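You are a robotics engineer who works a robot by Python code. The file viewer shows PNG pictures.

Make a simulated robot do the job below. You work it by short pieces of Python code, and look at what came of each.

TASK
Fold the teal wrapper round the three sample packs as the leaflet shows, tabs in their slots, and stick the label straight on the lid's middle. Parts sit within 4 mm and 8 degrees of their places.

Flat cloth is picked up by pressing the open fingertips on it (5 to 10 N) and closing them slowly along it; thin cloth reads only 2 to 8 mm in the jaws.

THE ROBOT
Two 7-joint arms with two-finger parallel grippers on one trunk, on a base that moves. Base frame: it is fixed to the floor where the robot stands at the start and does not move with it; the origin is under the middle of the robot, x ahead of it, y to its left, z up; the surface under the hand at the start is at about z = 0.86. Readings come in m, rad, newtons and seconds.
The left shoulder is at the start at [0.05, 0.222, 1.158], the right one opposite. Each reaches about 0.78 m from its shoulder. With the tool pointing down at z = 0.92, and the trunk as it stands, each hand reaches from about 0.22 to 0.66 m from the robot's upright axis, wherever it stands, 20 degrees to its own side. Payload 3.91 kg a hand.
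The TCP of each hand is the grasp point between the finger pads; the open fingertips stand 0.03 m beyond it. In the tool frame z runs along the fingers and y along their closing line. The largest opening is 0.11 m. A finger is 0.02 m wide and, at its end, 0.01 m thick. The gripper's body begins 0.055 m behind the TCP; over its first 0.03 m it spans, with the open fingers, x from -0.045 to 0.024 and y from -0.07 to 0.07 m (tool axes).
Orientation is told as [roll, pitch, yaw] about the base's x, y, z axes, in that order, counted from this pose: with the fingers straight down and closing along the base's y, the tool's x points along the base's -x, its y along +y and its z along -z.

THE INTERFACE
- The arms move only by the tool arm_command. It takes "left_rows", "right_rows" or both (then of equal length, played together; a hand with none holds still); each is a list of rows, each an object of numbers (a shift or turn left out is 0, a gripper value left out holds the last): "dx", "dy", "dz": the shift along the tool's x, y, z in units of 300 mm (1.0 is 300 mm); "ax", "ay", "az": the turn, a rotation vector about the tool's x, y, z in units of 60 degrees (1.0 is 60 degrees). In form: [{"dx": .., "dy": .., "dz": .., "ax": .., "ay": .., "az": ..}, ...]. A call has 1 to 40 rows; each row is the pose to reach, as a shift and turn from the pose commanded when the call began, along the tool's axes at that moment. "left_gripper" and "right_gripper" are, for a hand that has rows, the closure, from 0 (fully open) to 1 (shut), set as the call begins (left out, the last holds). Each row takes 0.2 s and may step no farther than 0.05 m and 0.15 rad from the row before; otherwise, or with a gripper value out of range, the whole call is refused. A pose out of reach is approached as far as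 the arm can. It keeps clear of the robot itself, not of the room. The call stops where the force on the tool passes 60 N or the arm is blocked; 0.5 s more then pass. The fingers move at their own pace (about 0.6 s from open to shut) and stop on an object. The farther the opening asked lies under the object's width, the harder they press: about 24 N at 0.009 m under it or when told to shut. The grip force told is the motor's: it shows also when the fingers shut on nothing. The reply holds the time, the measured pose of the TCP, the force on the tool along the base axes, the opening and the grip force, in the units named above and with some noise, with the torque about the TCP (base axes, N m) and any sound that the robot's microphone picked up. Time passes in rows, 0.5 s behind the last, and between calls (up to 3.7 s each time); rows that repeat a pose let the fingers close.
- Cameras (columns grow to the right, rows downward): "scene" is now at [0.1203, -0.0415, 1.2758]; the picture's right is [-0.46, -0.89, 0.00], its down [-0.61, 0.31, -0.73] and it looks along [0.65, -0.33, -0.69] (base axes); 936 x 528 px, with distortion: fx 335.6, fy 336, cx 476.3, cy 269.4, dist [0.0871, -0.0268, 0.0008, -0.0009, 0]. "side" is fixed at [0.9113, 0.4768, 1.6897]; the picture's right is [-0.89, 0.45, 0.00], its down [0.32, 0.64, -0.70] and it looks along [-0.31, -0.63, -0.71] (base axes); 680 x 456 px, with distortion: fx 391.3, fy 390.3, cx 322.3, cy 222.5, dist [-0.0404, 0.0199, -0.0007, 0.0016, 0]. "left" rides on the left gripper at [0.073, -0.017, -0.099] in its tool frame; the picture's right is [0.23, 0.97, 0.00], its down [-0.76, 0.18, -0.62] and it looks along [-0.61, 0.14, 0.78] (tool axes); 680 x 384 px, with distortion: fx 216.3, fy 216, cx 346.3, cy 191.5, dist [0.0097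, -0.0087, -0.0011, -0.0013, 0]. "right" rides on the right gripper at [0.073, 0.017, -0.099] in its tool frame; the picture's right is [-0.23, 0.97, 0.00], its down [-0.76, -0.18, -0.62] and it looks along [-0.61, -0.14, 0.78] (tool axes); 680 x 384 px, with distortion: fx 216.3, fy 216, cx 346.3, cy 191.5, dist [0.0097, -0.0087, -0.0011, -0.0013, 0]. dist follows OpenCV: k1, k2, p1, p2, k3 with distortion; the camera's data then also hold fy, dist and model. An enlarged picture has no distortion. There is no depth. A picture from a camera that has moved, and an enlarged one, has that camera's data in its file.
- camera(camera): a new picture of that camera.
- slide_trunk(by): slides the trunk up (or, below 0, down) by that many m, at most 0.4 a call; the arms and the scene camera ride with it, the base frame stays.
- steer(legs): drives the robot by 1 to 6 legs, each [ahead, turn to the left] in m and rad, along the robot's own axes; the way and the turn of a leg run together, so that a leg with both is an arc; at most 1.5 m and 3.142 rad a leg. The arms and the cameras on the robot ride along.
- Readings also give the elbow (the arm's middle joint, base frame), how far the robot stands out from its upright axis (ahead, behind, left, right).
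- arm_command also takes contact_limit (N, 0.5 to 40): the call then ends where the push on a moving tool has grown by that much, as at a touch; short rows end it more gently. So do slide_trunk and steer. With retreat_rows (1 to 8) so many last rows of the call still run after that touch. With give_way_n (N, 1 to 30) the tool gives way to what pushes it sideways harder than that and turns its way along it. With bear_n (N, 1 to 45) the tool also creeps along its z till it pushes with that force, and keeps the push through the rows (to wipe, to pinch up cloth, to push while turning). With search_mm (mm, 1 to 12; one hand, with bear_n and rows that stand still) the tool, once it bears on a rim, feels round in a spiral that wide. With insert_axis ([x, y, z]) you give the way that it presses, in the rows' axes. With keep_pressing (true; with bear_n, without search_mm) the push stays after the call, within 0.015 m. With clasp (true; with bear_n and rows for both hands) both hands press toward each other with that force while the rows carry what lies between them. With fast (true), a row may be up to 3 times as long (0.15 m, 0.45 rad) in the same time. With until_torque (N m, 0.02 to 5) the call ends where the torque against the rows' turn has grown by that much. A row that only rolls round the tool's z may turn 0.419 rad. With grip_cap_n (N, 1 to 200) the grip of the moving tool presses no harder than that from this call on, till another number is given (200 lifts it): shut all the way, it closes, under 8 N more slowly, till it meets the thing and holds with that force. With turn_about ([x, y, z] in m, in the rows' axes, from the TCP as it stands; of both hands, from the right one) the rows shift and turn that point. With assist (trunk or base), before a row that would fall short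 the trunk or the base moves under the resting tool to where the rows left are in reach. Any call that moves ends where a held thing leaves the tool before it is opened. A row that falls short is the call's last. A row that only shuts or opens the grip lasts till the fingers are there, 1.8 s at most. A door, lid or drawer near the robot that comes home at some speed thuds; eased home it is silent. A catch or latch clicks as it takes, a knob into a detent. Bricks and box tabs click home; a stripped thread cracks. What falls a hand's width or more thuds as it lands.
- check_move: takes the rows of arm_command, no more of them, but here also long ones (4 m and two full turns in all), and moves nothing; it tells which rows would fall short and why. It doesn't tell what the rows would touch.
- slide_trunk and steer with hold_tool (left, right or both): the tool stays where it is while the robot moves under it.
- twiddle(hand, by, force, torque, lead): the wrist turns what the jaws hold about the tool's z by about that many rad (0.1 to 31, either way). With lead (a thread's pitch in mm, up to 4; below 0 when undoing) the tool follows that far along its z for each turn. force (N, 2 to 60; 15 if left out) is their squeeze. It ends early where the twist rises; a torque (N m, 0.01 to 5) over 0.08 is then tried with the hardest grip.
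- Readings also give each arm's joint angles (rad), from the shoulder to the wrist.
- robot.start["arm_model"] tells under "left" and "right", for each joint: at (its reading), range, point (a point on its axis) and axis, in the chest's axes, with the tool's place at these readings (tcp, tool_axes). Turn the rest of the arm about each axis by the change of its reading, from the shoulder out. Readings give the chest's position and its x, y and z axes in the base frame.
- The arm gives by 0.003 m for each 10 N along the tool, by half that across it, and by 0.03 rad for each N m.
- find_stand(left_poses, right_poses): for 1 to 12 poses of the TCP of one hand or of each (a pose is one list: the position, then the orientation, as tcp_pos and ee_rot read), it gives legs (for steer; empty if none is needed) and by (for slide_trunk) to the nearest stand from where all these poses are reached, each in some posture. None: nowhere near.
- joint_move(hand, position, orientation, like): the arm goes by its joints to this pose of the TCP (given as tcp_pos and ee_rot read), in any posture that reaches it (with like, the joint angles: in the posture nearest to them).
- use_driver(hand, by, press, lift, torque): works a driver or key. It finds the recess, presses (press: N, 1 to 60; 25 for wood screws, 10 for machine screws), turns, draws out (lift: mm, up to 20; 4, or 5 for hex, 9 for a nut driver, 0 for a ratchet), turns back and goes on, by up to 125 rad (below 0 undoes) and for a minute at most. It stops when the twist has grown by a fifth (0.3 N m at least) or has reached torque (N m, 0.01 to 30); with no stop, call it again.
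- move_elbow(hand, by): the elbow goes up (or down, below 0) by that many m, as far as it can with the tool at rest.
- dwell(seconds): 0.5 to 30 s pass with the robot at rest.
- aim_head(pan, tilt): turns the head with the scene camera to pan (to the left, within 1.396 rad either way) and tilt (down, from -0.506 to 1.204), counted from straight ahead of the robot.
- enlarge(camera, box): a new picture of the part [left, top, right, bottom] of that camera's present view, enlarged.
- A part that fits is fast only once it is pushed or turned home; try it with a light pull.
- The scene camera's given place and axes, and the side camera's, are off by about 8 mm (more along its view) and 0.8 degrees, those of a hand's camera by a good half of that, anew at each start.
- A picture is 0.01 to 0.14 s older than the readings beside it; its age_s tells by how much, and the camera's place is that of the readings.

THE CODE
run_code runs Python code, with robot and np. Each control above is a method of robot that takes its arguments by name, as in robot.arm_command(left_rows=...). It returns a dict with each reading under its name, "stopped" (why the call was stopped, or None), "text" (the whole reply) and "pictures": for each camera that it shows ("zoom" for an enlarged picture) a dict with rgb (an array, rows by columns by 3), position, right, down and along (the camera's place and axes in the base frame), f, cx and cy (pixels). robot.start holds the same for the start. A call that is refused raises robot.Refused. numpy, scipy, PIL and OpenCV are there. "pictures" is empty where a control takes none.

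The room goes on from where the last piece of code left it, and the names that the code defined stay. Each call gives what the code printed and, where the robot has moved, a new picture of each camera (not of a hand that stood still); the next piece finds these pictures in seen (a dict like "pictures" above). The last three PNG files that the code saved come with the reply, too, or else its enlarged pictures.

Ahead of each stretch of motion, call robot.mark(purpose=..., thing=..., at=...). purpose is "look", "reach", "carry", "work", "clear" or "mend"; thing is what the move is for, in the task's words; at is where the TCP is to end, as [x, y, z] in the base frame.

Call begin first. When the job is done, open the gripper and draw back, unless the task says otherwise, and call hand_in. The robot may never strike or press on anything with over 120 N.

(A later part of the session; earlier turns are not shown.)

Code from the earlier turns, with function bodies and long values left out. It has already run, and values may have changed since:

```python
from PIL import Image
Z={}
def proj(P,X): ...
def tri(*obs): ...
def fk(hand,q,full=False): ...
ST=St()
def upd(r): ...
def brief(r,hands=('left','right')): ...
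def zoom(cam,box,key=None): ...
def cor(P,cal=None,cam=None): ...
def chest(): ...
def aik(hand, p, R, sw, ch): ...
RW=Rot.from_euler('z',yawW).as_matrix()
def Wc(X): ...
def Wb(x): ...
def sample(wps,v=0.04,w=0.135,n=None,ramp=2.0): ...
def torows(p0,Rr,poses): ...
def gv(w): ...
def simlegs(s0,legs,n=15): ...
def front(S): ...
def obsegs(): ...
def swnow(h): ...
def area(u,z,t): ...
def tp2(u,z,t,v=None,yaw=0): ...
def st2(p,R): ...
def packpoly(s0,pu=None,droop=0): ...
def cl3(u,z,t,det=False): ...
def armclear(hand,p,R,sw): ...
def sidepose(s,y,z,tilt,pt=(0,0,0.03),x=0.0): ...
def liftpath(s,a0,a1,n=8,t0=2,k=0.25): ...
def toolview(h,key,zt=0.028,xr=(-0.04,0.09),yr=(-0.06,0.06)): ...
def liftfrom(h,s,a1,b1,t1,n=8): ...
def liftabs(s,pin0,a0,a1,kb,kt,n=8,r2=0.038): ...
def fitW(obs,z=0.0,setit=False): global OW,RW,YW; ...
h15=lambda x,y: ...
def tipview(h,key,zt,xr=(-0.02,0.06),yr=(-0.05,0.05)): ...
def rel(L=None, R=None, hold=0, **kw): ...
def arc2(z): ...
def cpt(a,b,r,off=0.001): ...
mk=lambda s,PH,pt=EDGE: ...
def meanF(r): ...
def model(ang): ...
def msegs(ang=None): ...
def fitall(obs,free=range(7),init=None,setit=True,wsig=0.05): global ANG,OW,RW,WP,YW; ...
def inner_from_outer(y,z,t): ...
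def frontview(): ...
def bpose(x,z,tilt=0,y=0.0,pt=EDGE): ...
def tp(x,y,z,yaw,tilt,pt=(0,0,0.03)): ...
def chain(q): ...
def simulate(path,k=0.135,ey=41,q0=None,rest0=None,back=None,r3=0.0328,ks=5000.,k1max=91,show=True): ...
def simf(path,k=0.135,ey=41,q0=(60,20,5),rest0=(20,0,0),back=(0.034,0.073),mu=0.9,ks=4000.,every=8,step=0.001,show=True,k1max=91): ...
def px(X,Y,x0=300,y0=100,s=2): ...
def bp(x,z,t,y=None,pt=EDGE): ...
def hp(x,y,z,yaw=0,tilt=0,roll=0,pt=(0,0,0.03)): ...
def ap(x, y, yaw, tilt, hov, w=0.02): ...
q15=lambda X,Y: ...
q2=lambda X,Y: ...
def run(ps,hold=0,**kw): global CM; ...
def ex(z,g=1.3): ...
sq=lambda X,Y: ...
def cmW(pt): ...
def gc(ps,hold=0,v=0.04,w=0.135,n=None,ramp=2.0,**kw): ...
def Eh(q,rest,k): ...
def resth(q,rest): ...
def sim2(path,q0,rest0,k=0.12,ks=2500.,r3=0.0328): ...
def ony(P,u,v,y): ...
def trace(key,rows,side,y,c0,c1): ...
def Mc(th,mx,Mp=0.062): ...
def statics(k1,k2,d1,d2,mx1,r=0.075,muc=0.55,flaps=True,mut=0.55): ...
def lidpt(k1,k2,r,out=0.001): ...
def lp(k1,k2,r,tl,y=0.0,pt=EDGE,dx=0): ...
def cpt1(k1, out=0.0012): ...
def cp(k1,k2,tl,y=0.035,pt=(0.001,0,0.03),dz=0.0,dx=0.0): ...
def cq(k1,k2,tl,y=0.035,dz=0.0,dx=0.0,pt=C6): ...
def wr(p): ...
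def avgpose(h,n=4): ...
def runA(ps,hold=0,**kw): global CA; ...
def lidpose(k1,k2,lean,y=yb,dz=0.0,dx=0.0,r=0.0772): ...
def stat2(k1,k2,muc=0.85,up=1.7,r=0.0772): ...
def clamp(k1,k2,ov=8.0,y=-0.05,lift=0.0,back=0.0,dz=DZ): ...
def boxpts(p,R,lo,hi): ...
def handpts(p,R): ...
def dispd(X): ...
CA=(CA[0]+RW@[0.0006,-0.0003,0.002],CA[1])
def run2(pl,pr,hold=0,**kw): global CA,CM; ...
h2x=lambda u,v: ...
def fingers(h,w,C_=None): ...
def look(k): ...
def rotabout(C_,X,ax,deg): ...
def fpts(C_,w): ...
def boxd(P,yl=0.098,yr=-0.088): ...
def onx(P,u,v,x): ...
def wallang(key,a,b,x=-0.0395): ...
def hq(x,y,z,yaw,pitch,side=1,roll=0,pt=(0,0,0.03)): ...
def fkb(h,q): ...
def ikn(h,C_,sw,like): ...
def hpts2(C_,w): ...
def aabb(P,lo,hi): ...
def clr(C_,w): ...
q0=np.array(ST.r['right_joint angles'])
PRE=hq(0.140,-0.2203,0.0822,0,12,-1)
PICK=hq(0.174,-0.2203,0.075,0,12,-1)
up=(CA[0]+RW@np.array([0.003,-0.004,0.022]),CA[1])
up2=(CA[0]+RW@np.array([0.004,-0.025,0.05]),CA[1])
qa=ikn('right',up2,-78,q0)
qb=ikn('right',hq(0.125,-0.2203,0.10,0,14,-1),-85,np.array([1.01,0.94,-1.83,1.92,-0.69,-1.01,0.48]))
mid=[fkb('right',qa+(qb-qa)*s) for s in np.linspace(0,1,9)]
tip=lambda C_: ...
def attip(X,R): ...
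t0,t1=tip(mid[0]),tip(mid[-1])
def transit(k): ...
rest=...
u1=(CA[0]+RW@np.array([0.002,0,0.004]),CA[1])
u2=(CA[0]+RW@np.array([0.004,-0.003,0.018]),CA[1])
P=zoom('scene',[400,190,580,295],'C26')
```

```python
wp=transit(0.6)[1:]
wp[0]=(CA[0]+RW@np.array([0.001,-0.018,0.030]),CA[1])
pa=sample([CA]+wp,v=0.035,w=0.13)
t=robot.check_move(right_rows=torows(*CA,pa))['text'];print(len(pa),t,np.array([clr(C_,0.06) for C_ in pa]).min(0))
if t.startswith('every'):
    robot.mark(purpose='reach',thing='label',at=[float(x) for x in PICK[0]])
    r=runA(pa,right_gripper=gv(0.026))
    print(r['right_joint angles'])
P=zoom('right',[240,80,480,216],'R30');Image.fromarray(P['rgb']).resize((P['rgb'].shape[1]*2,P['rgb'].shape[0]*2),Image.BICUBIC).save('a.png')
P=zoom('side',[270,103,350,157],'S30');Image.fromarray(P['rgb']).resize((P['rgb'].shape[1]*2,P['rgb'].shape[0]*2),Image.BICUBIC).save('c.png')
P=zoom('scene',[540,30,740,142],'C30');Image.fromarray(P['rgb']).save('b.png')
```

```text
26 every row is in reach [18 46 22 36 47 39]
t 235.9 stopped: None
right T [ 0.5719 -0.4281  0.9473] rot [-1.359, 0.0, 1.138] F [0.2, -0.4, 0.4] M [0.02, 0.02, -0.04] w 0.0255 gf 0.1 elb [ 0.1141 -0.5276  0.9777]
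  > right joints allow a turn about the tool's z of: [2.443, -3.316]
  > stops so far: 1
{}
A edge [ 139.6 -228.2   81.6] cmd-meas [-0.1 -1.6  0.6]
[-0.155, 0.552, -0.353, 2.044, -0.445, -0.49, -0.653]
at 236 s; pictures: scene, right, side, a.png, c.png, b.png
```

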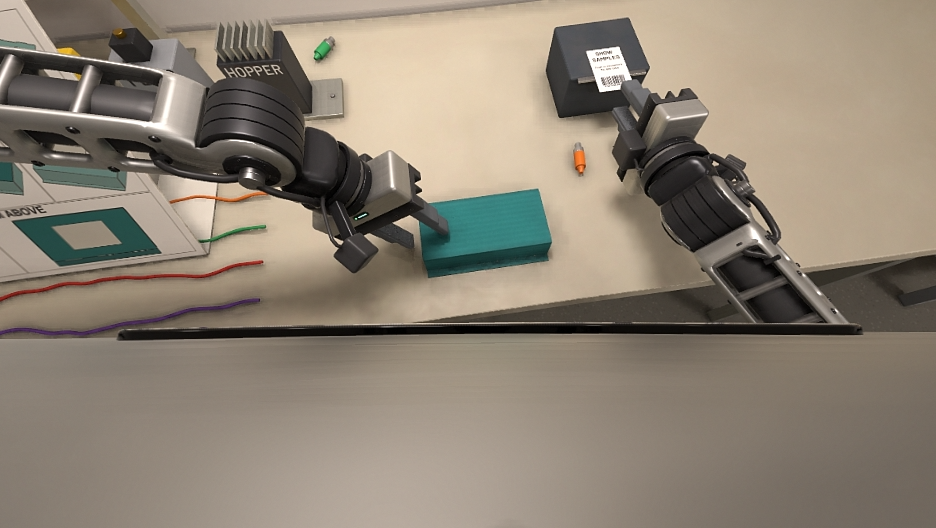

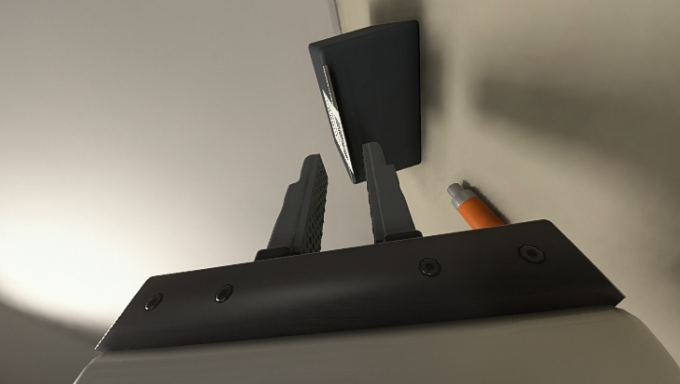

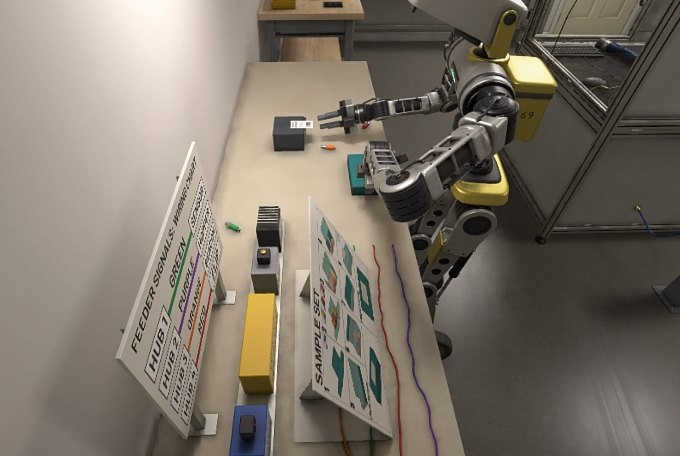

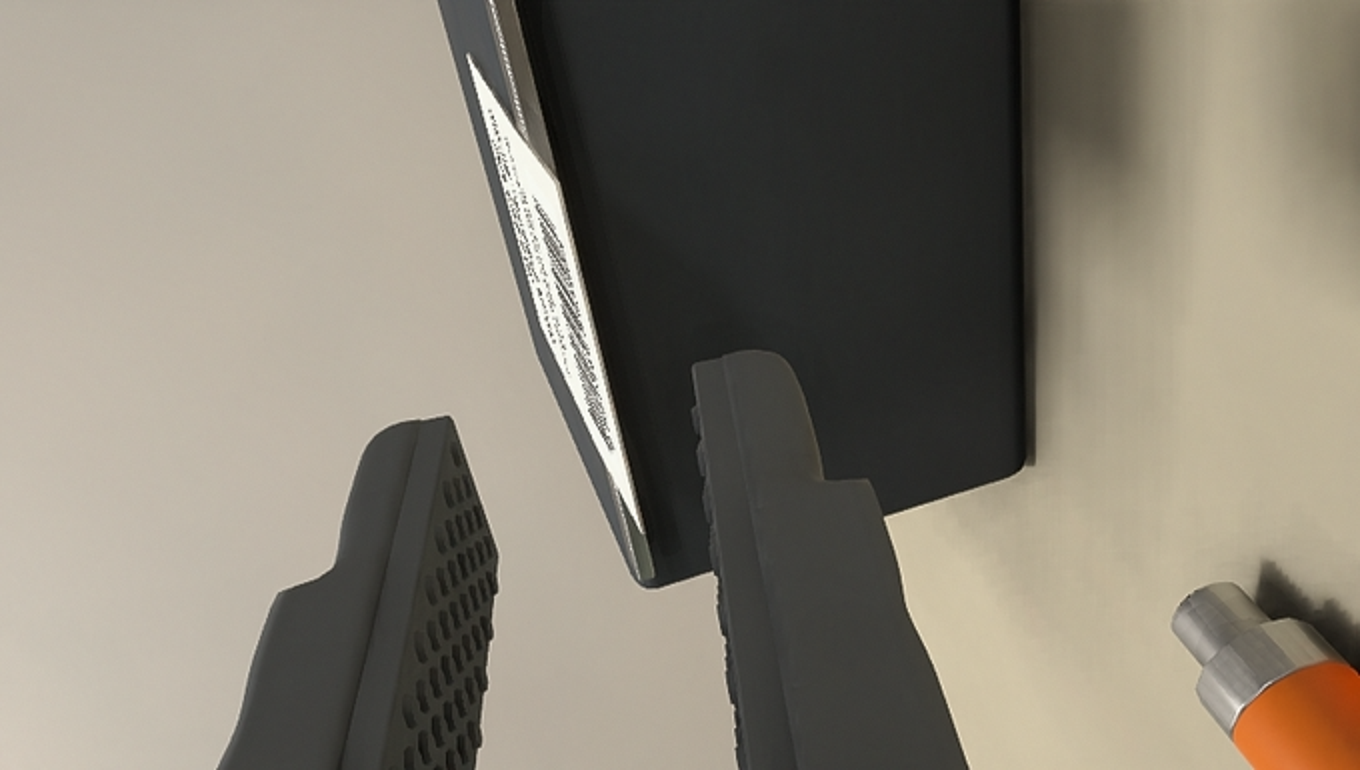

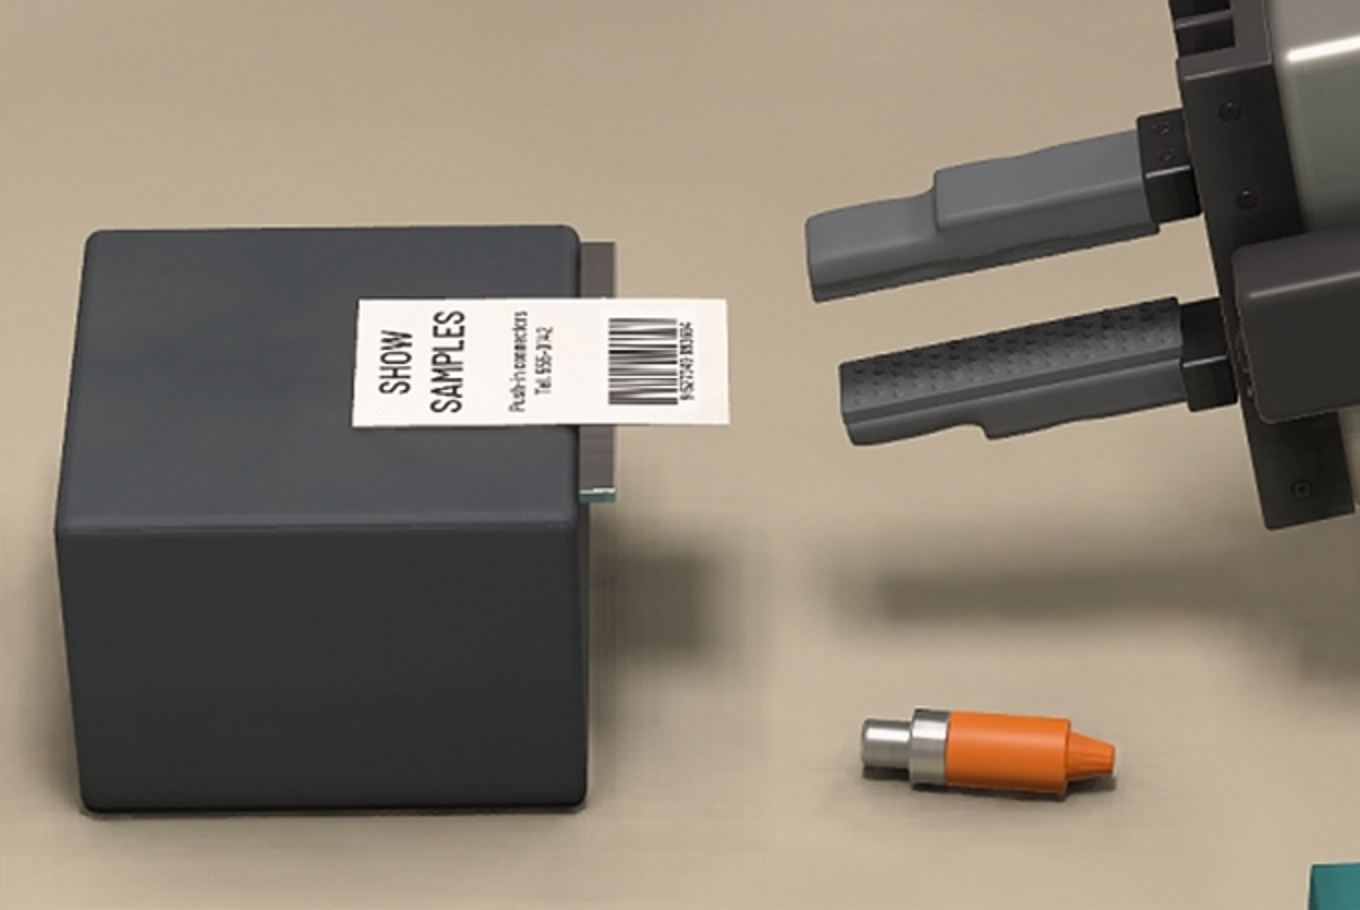

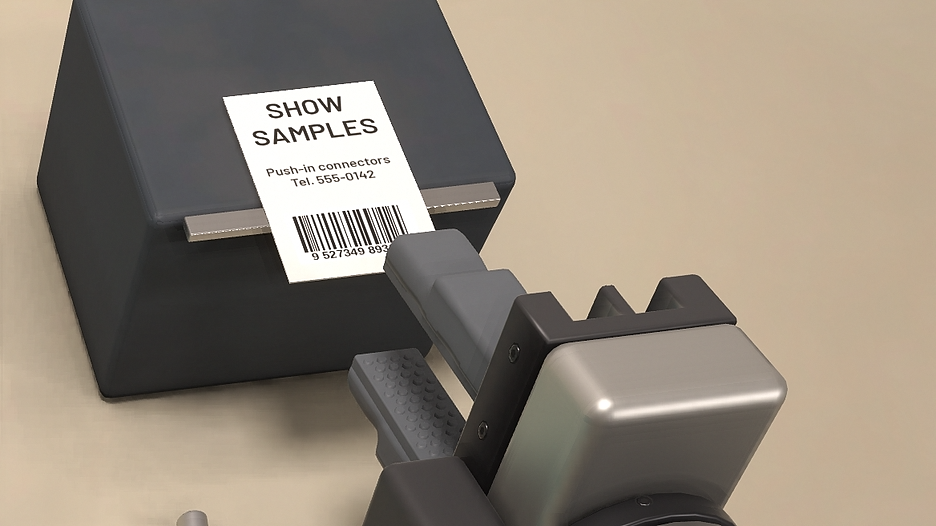

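```python
Ps,Pr,Pc=cor(Z['S30']),cor(Z['R30']),cor(Z['C30'])
f=lambda t_:print((Wc(t_[0])*1e3).round(1),t_[1])
print('lBL');f(tri((Ps,*h2x(730,424)),(Pr,*h2x(644,537)),(Pc,289,282)))
print('lBR');f(tri((Ps,*h2x(727,299)),(Pr,*h2x(559,183))))
print('lTR');f(tri((Ps,*h2x(360,299)),(Pr,*h2x(468,53)),(Pc,373,81)))
print('lower R');f(tri((Ps,*h2x(840,367)),(Pr,*h2x(694,364)),(Pc,417,349)))
print('upper L');f(tri((Ps,*h2x(815,301)),(Pr,*h2x(498,556))))
fingers('right',0.0255);fingers('right',0.0255,CA)
# label height seen from the right camera alone
print((onx(Pr,*h2x(559,183),0.1615)*1e3).round(1),(onx(Pr,*h2x(644,537),0.1615)*1e3).round(1),(onx(Pr,*h2x(468,53),0.2417)*1e3).round(1))
p,R=Z['R30']['hand']
for q,px in(((0.01,0.01275,0.03),(694,364)),((0.01,-0.01275,0.03),(451,416)),((-0.01,-0.01275,0.03),(498,556))): print((proj(Pr,p+R@np.array(q))[0]*2+0.5).round(),px)
print(Wc(Pr['position']))
```

```text
lBL
[ 161.1 -193.2   74.6] [0.0006, 0.0009, 0.0009]
lBR
[ 161.6 -242.7   74.8] [0.0002, 0.0002]
lTR
[ 240.7 -243.6   75.3] [0.0007, 0.0007, 0.001]
lower R
[ 136.6 -228.4   67.1] [0.0012, 0.0013, 0.0012]
upper L
[ 143.2 -208.6   94.6] [0.0003, 0.0003]
right finger 1 [[137.4, -208.7, 69.1], [135.3, -208.7, 59.3], [137.4, -228.7, 69.1], [135.3, -228.7, 59.3]]
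right finger -1 [[142.7, -208.7, 94.0], [144.8, -208.7, 103.8], [142.7, -228.7, 94.0], [144.8, -228.7, 103.8]]
right finger 1 [[137.3, -210.3, 69.7], [135.3, -210.3, 59.9], [137.3, -230.3, 69.7], [135.3, -230.3, 59.9]]
right finger -1 [[142.7, -210.3, 94.7], [144.7, -210.3, 104.5], [142.7, -230.3, 94.7], [144.7, -230.3, 104.5]]
[ 161.5 -242.9   75. ] [ 161.5 -193.1   75.5] [ 241.7 -243.2   76. ]
[686. 360.] (694, 364)
[456. 409.] (451, 416)
[506. 556.] (498, 556)
[ 0.0189 -0.2865  0.0904]
at 236 s; pictures: none, as the robot has not moved
```

```python
PICK=hq(0.1735,-0.2186,0.0754,0,12,-1)
pa=sample([CA,PICK],v=0.010,ramp=1.5)
print(robot.check_move(right_rows=torows(*CA,pa))['text'])
robot.mark(purpose='reach',thing='label',at=[float(x) for x in PICK[0]])
r=runA(pa,right_gripper=gv(0.018))
fingers('right',0.018)
def lookd(k):
    P=zoom('right',[280,90,440,180],'R'+k);Image.fromarray(P['rgb']).resize((P['rgb'].shape[1]*2,P['rgb'].shape[0]*2),Image.BICUBIC).save('a.png')
    P=zoom('side',[275,103,335,143],'S'+k);Image.fromarray(P['rgb']).resize((P['rgb'].shape[1]*2,P['rgb'].shape[0]*2),Image.BICUBIC).save('c.png')
    P=zoom('scene',[540,20,700,110],'C'+k);Image.fromarray(P['rgb']).save('b.png')
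lookd('31')
```

```text
every row is in reach
t 237.2 stopped: None
right T [ 0.6072 -0.4262  0.9397] rot [-1.359, 0.0, 1.138] F [0.0, 0.2, 0.0] M [0.02, 0.0, 0.04] w 0.0184 gf 0.1 elb [ 0.1509 -0.5244  0.9714]
  > right joints allow a turn about the tool's z of: [2.269, -3.84]
  > stops so far: 1
{}
A edge [ 174.3 -227.6   74.8] cmd-meas [-1.3 -0.4  0.6]
right finger 1 [[172.9, -208.1, 65.9], [170.8, -208.1, 56.1], [172.9, -228.1, 65.9], [170.8, -228.1, 56.1]]
right finger -1 [[176.7, -208.1, 83.5], [178.8, -208.1, 93.3], [176.7, -228.1, 83.5], [178.8, -228.1, 93.3]]
at 237 s; pictures: scene, right, side, a.png, c.png, b.png
```

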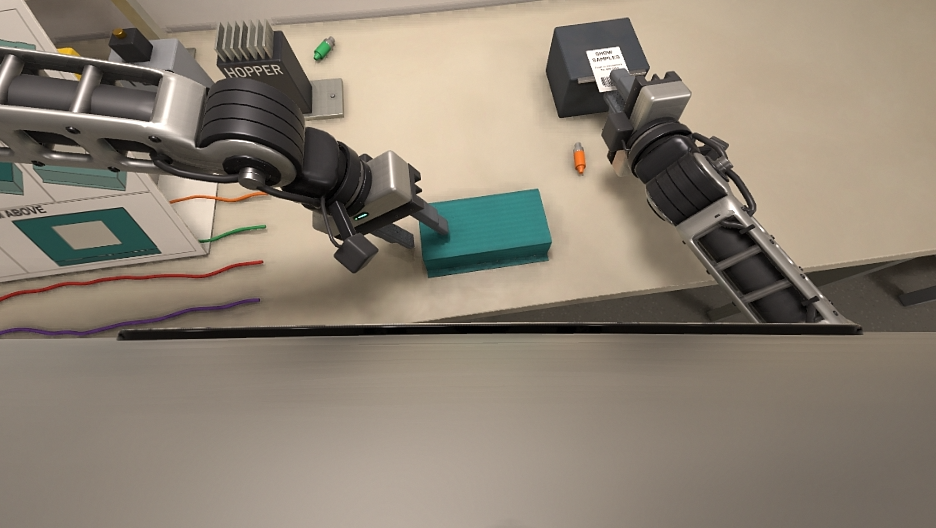

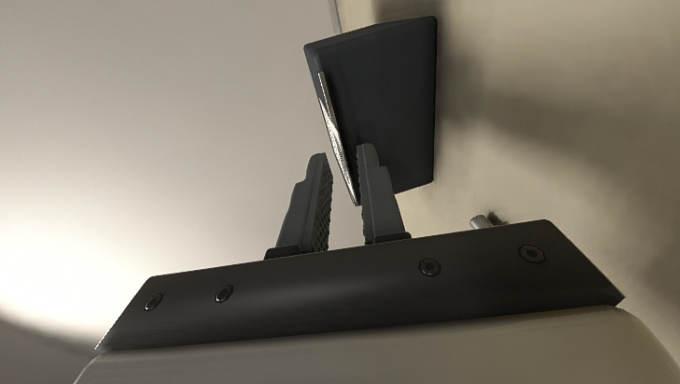

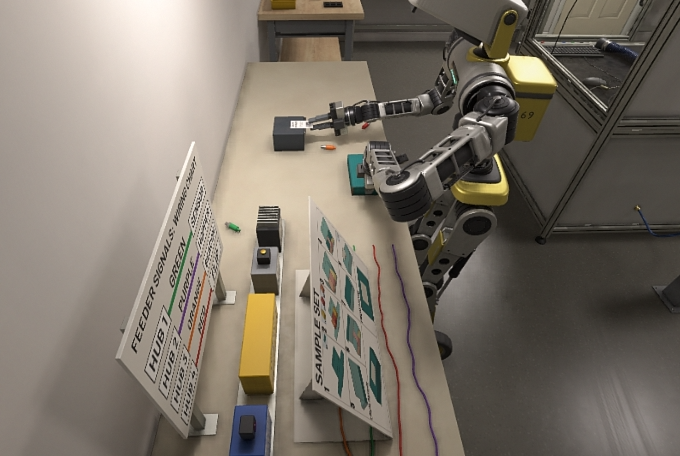

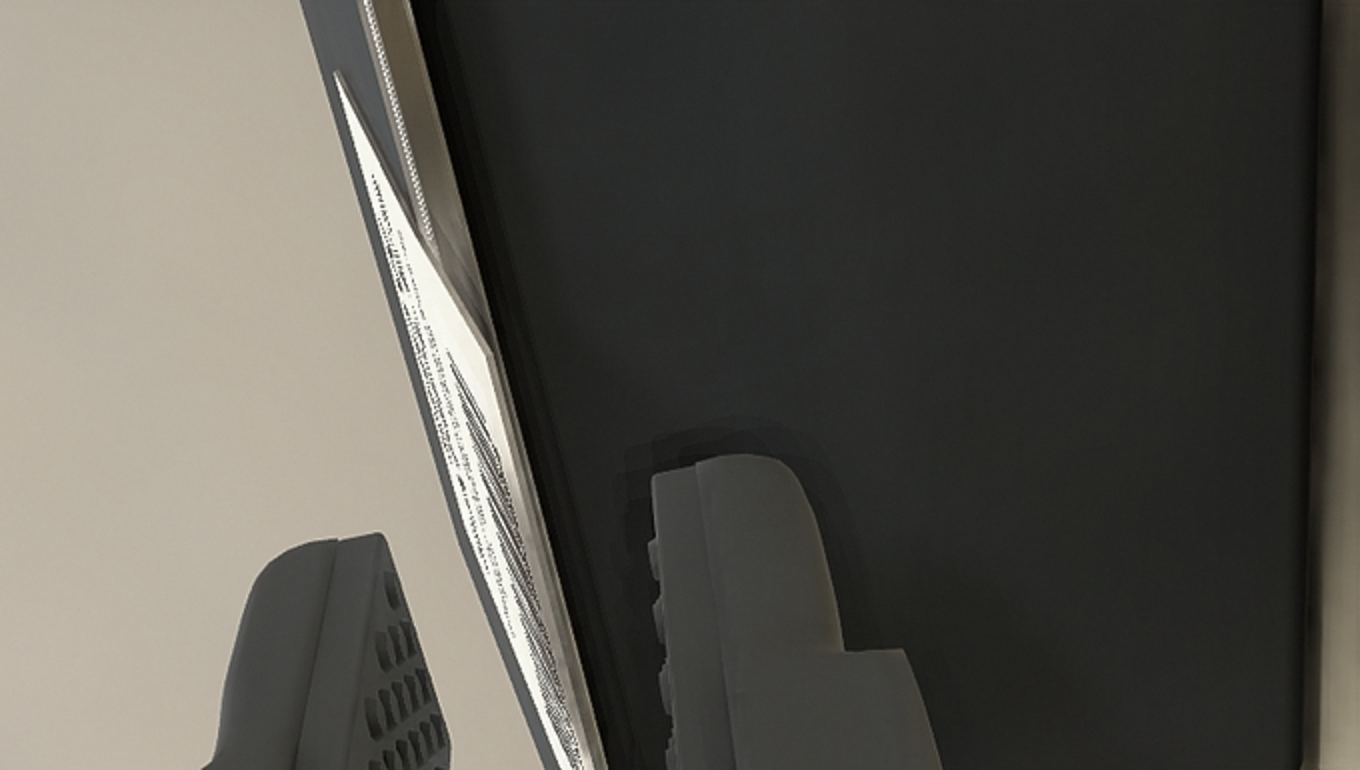

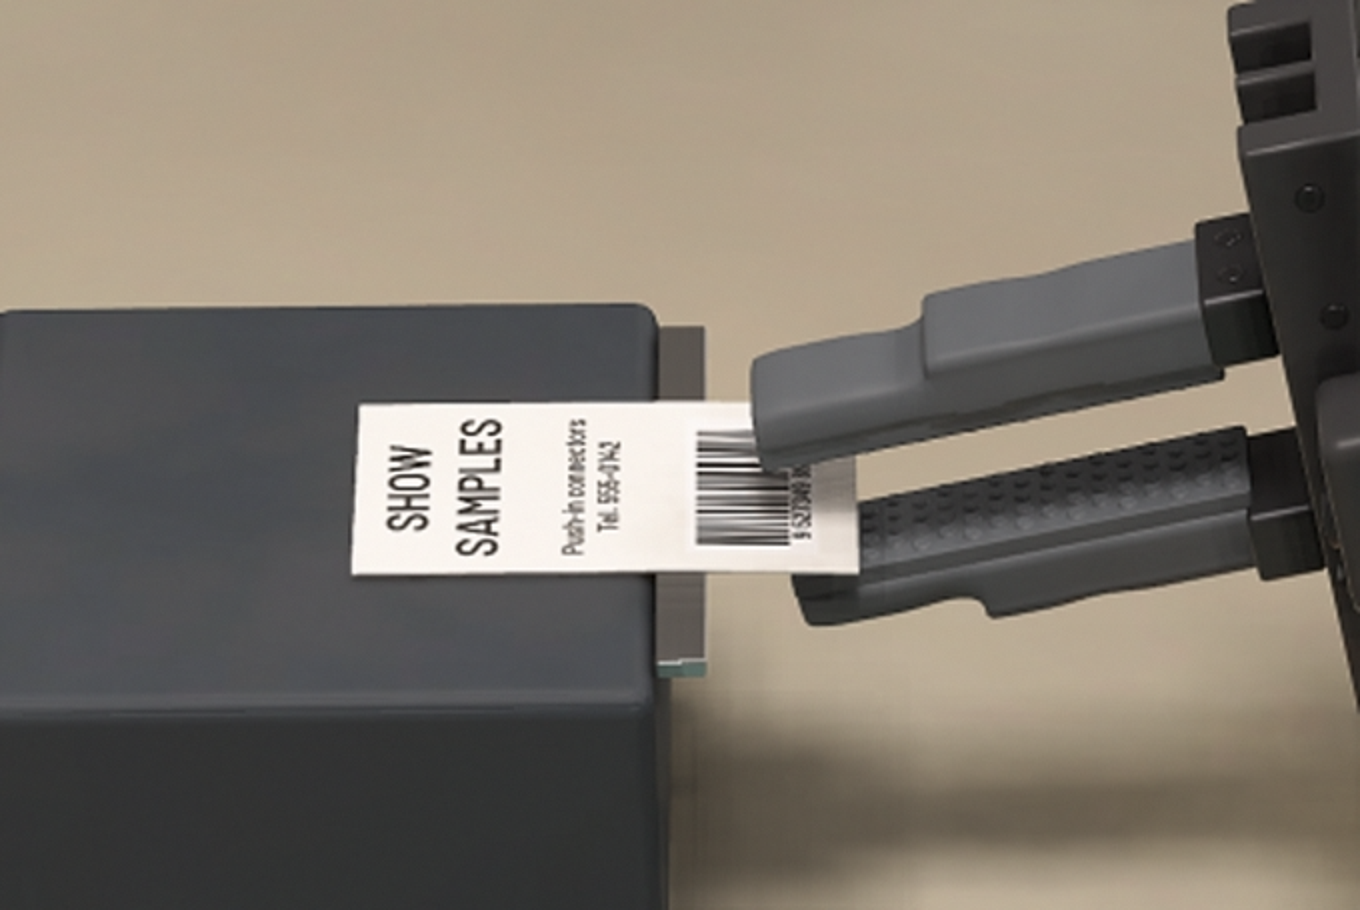

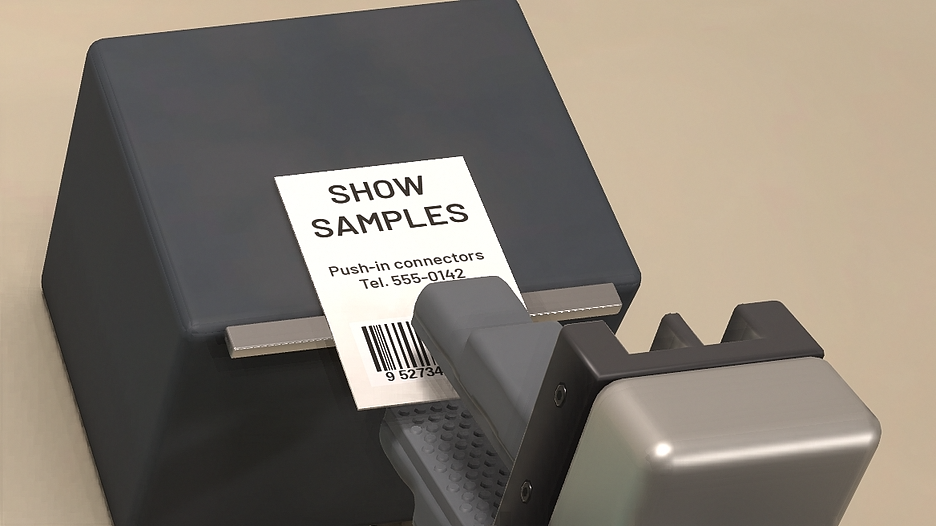

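```python
PICK2=hq(0.1730,-0.2186,0.0750,0,3,-1)
print(clr(PICK2,0.018))
pa=sample([CA,PICK2],v=0.010,w=0.05,ramp=1.0)
t=robot.check_move(right_rows=torows(*CA,pa))['text'];print(len(pa),t)
if t.startswith('every'):
    r=runA(pa)
    fingers('right',0.018)
    r=upd(robot.arm_command(right_rows=[{}]*3,right_gripper=1.0));brief(r,['right']);meanF(r)
    fingers('right',0.0)
lookd('32')
```

```text
[75, 12, 0, 12, 16, 18]
5 every row is in reach
t 238.7 stopped: None
right T [ 0.6041 -0.4264  0.9367] rot [-1.516, 0.004, 1.143] F [-0.5, 0.4, -0.4] M [0.03, 0.02, 0.02] w 0.0184 gf 0.1 elb [ 0.1288 -0.4706  0.9519]
  > right joints allow a turn about the tool's z of: [3.491, -3.316]
  > stops so far: 1
{}
A edge [ 172.5 -227.5   74.2] cmd-meas [ 0.  -0.5  0.7]
right finger 1 [[172.4, -208.1, 65.1], [171.8, -208.1, 55.1], [172.5, -228.1, 65.2], [171.9, -228.1, 55.2]]
right finger -1 [[173.4, -208.0, 83.1], [174.0, -208.0, 93.1], [173.5, -228.0, 83.2], [174.1, -228.0, 93.1]]
t 239.6 stopped: None
right T [ 0.604  -0.426   0.9381] rot [-1.521, 0.002, 1.142] F [-0.4, -0.3, 3.4] M [0.01, -0.14, -0.05] w 0.0006 gf 22.2 elb [ 0.1289 -0.4665  0.9501]
  > right joints allow a turn about the tool's z of: [3.491, -3.316]
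  > stops so far: 1
{'left': array([0.01, 0.09, 0.  ]), 'right': array([-0.46,  0.14,  2.03])}
right finger 1 [[173.4, -207.9, 76.0], [172.9, -207.9, 66.0], [173.5, -227.9, 76.0], [173.0, -227.9, 66.1]]
right finger -1 [[173.4, -207.9, 76.0], [173.9, -207.8, 86.0], [173.5, -227.9, 76.0], [174.0, -227.8, 86.0]]
at 240 s; pictures: scene, right, side, a.png, c.png, b.png
```

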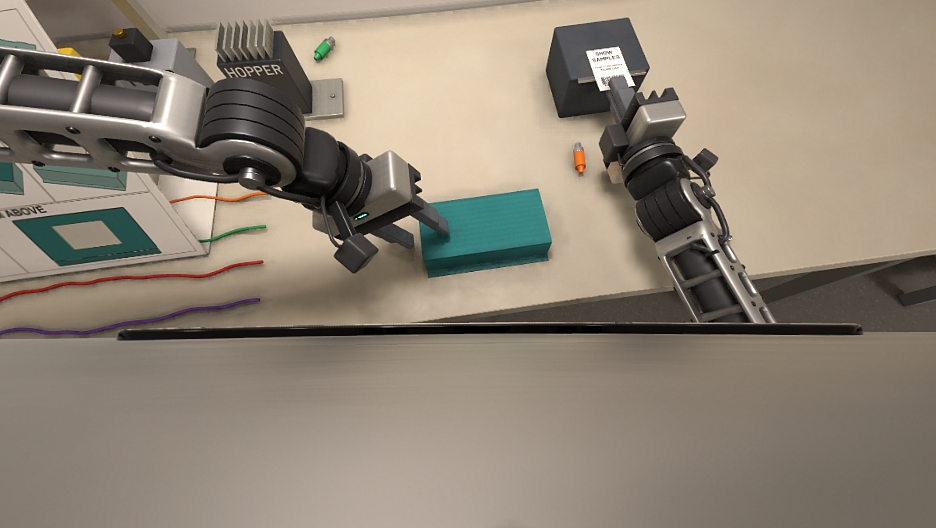

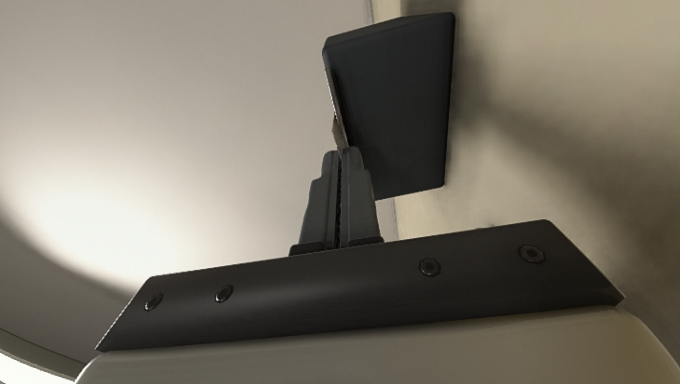

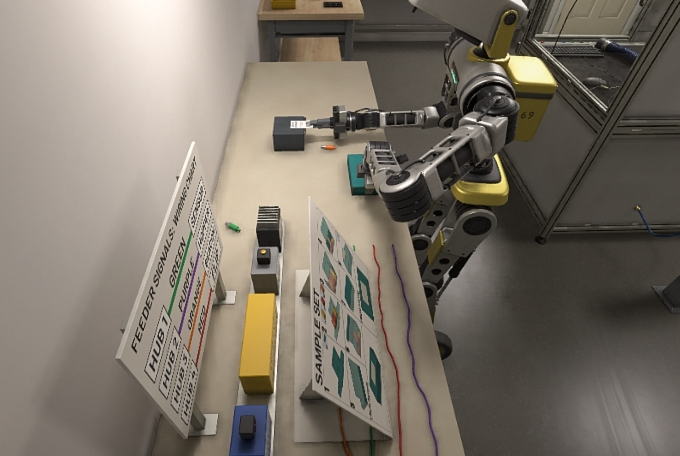

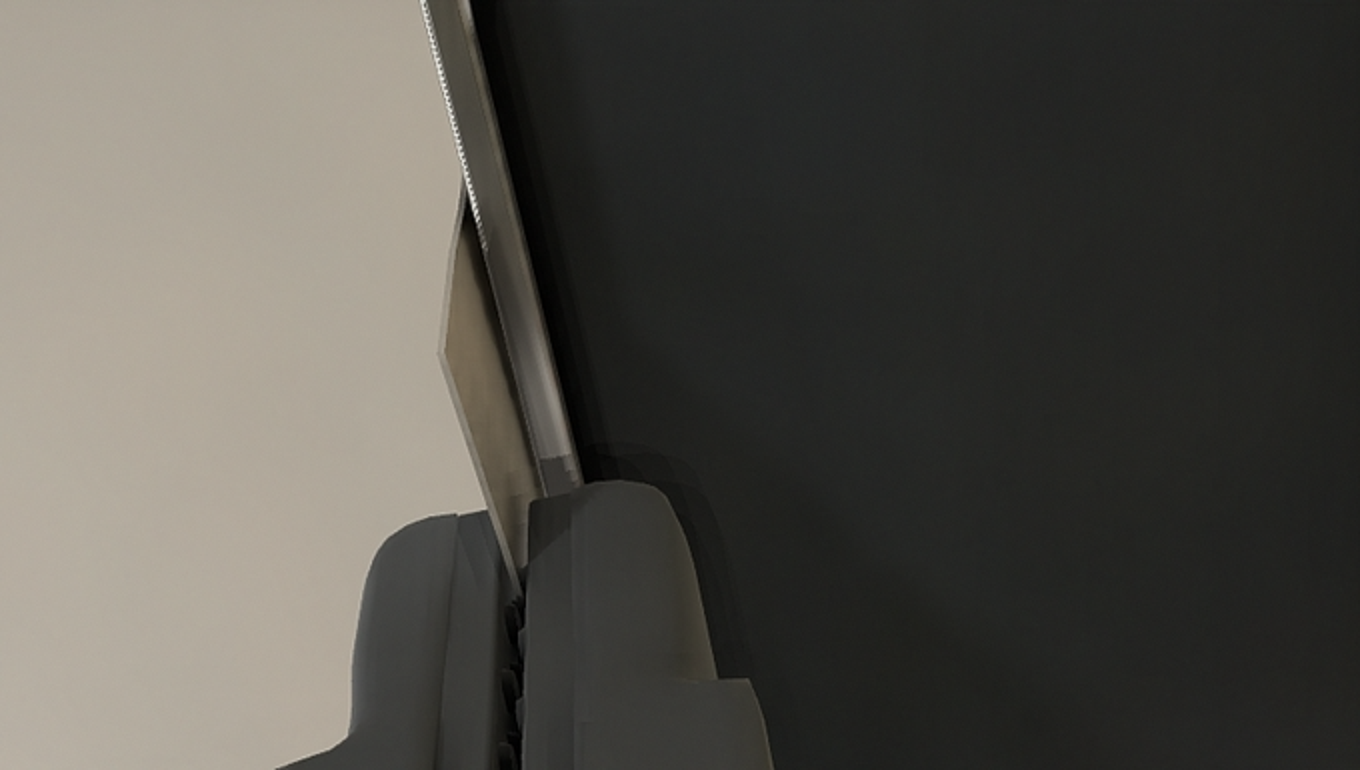

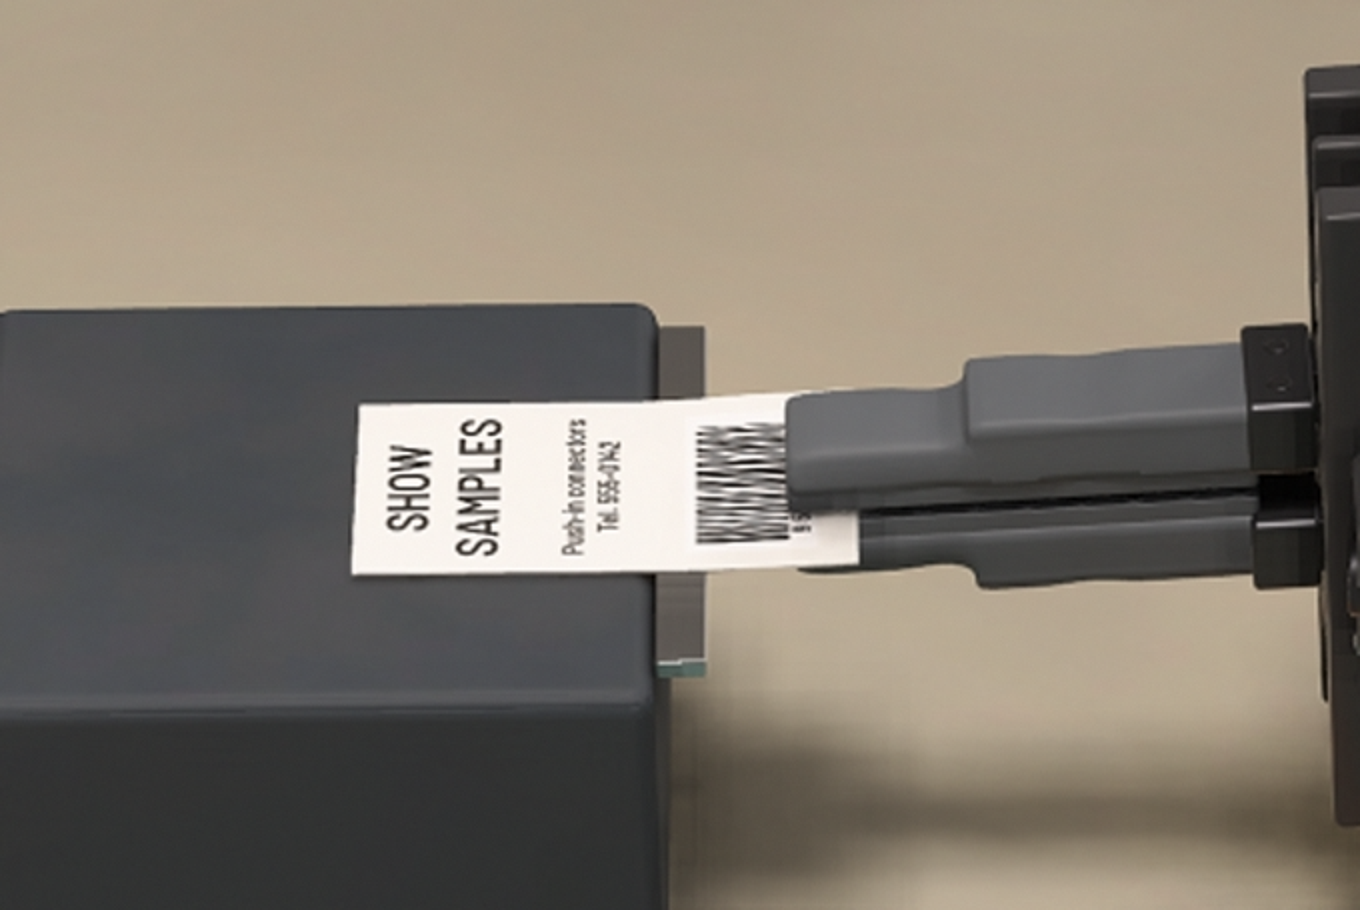

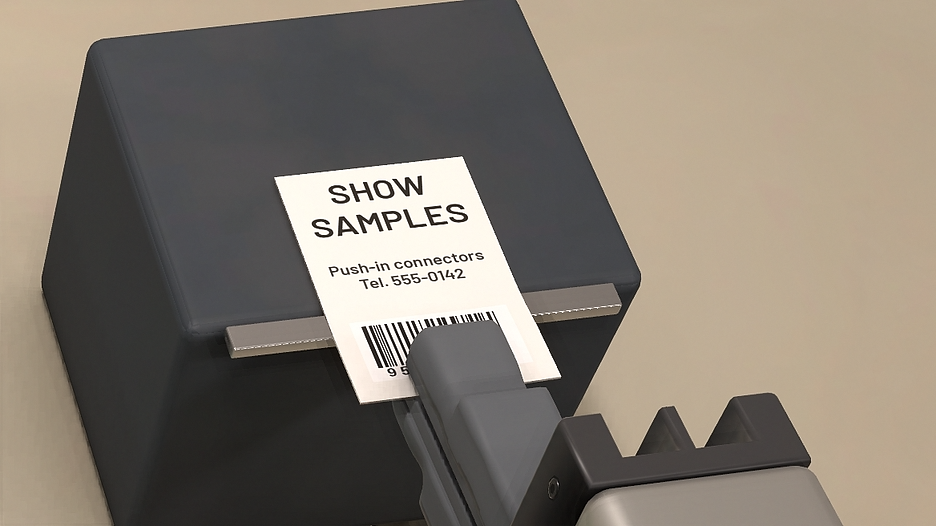

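```python
wp=[hq(0.1738,-0.2186,0.0815,0,16,-1),hq(0.1765,-0.2186,0.093,0,22,-1),hq(0.178,-0.2186,0.106,0,22,-1)]
pa=sample([CA]+wp,v=0.004,w=0.07,ramp=1.5)
t=robot.check_move(right_rows=torows(*CA,pa))['text'];print(len(pa),t)
if t.startswith('every'):
    robot.mark(purpose='carry',thing='label',at=[float(x) for x in wp[-1][0]])
    r=runA(pa,hold=2,contact_limit=12)
    fingers('right',0.0)
def lookd(k):
    P=zoom('right',[260,60,460,173],'R'+k);Image.fromarray(P['rgb']).resize((P['rgb'].shape[1]*2,P['rgb'].shape[0]*2),Image.BICUBIC).save('a.png')
    P=zoom('side',[275,98,335,138],'S'+k);Image.fromarray(P['rgb']).resize((P['rgb'].shape[1]*2,P['rgb'].shape[0]*2),Image.BICUBIC).save('c.png')
    P=zoom('scene',[540,10,700,100],'C'+k);Image.fromarray(P['rgb']).save('b.png')
lookd('33')
```

```text
12 every row is in reach
t 242.6 stopped: None
right T [ 0.6113 -0.427   0.9754] rot [-1.181, 0.003, 1.14] F [-0.2, 0.4, 0.0] M [0.02, 0.07, -0.01] w 0.0006 gf 22.9 elb [ 0.19   -0.5678  1.0052]
  > right joints allow a turn about the tool's z of: [2.094, -3.665]
  > stops so far: 1
{'left': array([0.28, 0.13, 0.37]), 'right': array([-0.4 ,  0.39,  0.1 ])}
A edge [ 178.8 -229.6  106.2] cmd-meas [-1.3  1.5 -0.1]
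right finger 1 [[179.3, -210.1, 106.0], [175.5, -210.1, 96.7], [179.3, -230.1, 106.1], [175.5, -230.1, 96.8]]
right finger -1 [[179.3, -210.1, 106.0], [183.1, -210.1, 115.2], [179.3, -230.1, 106.1], [183.1, -230.1, 115.3]]
at 243 s; pictures: scene, right, side, a.png, c.png, b.png
```

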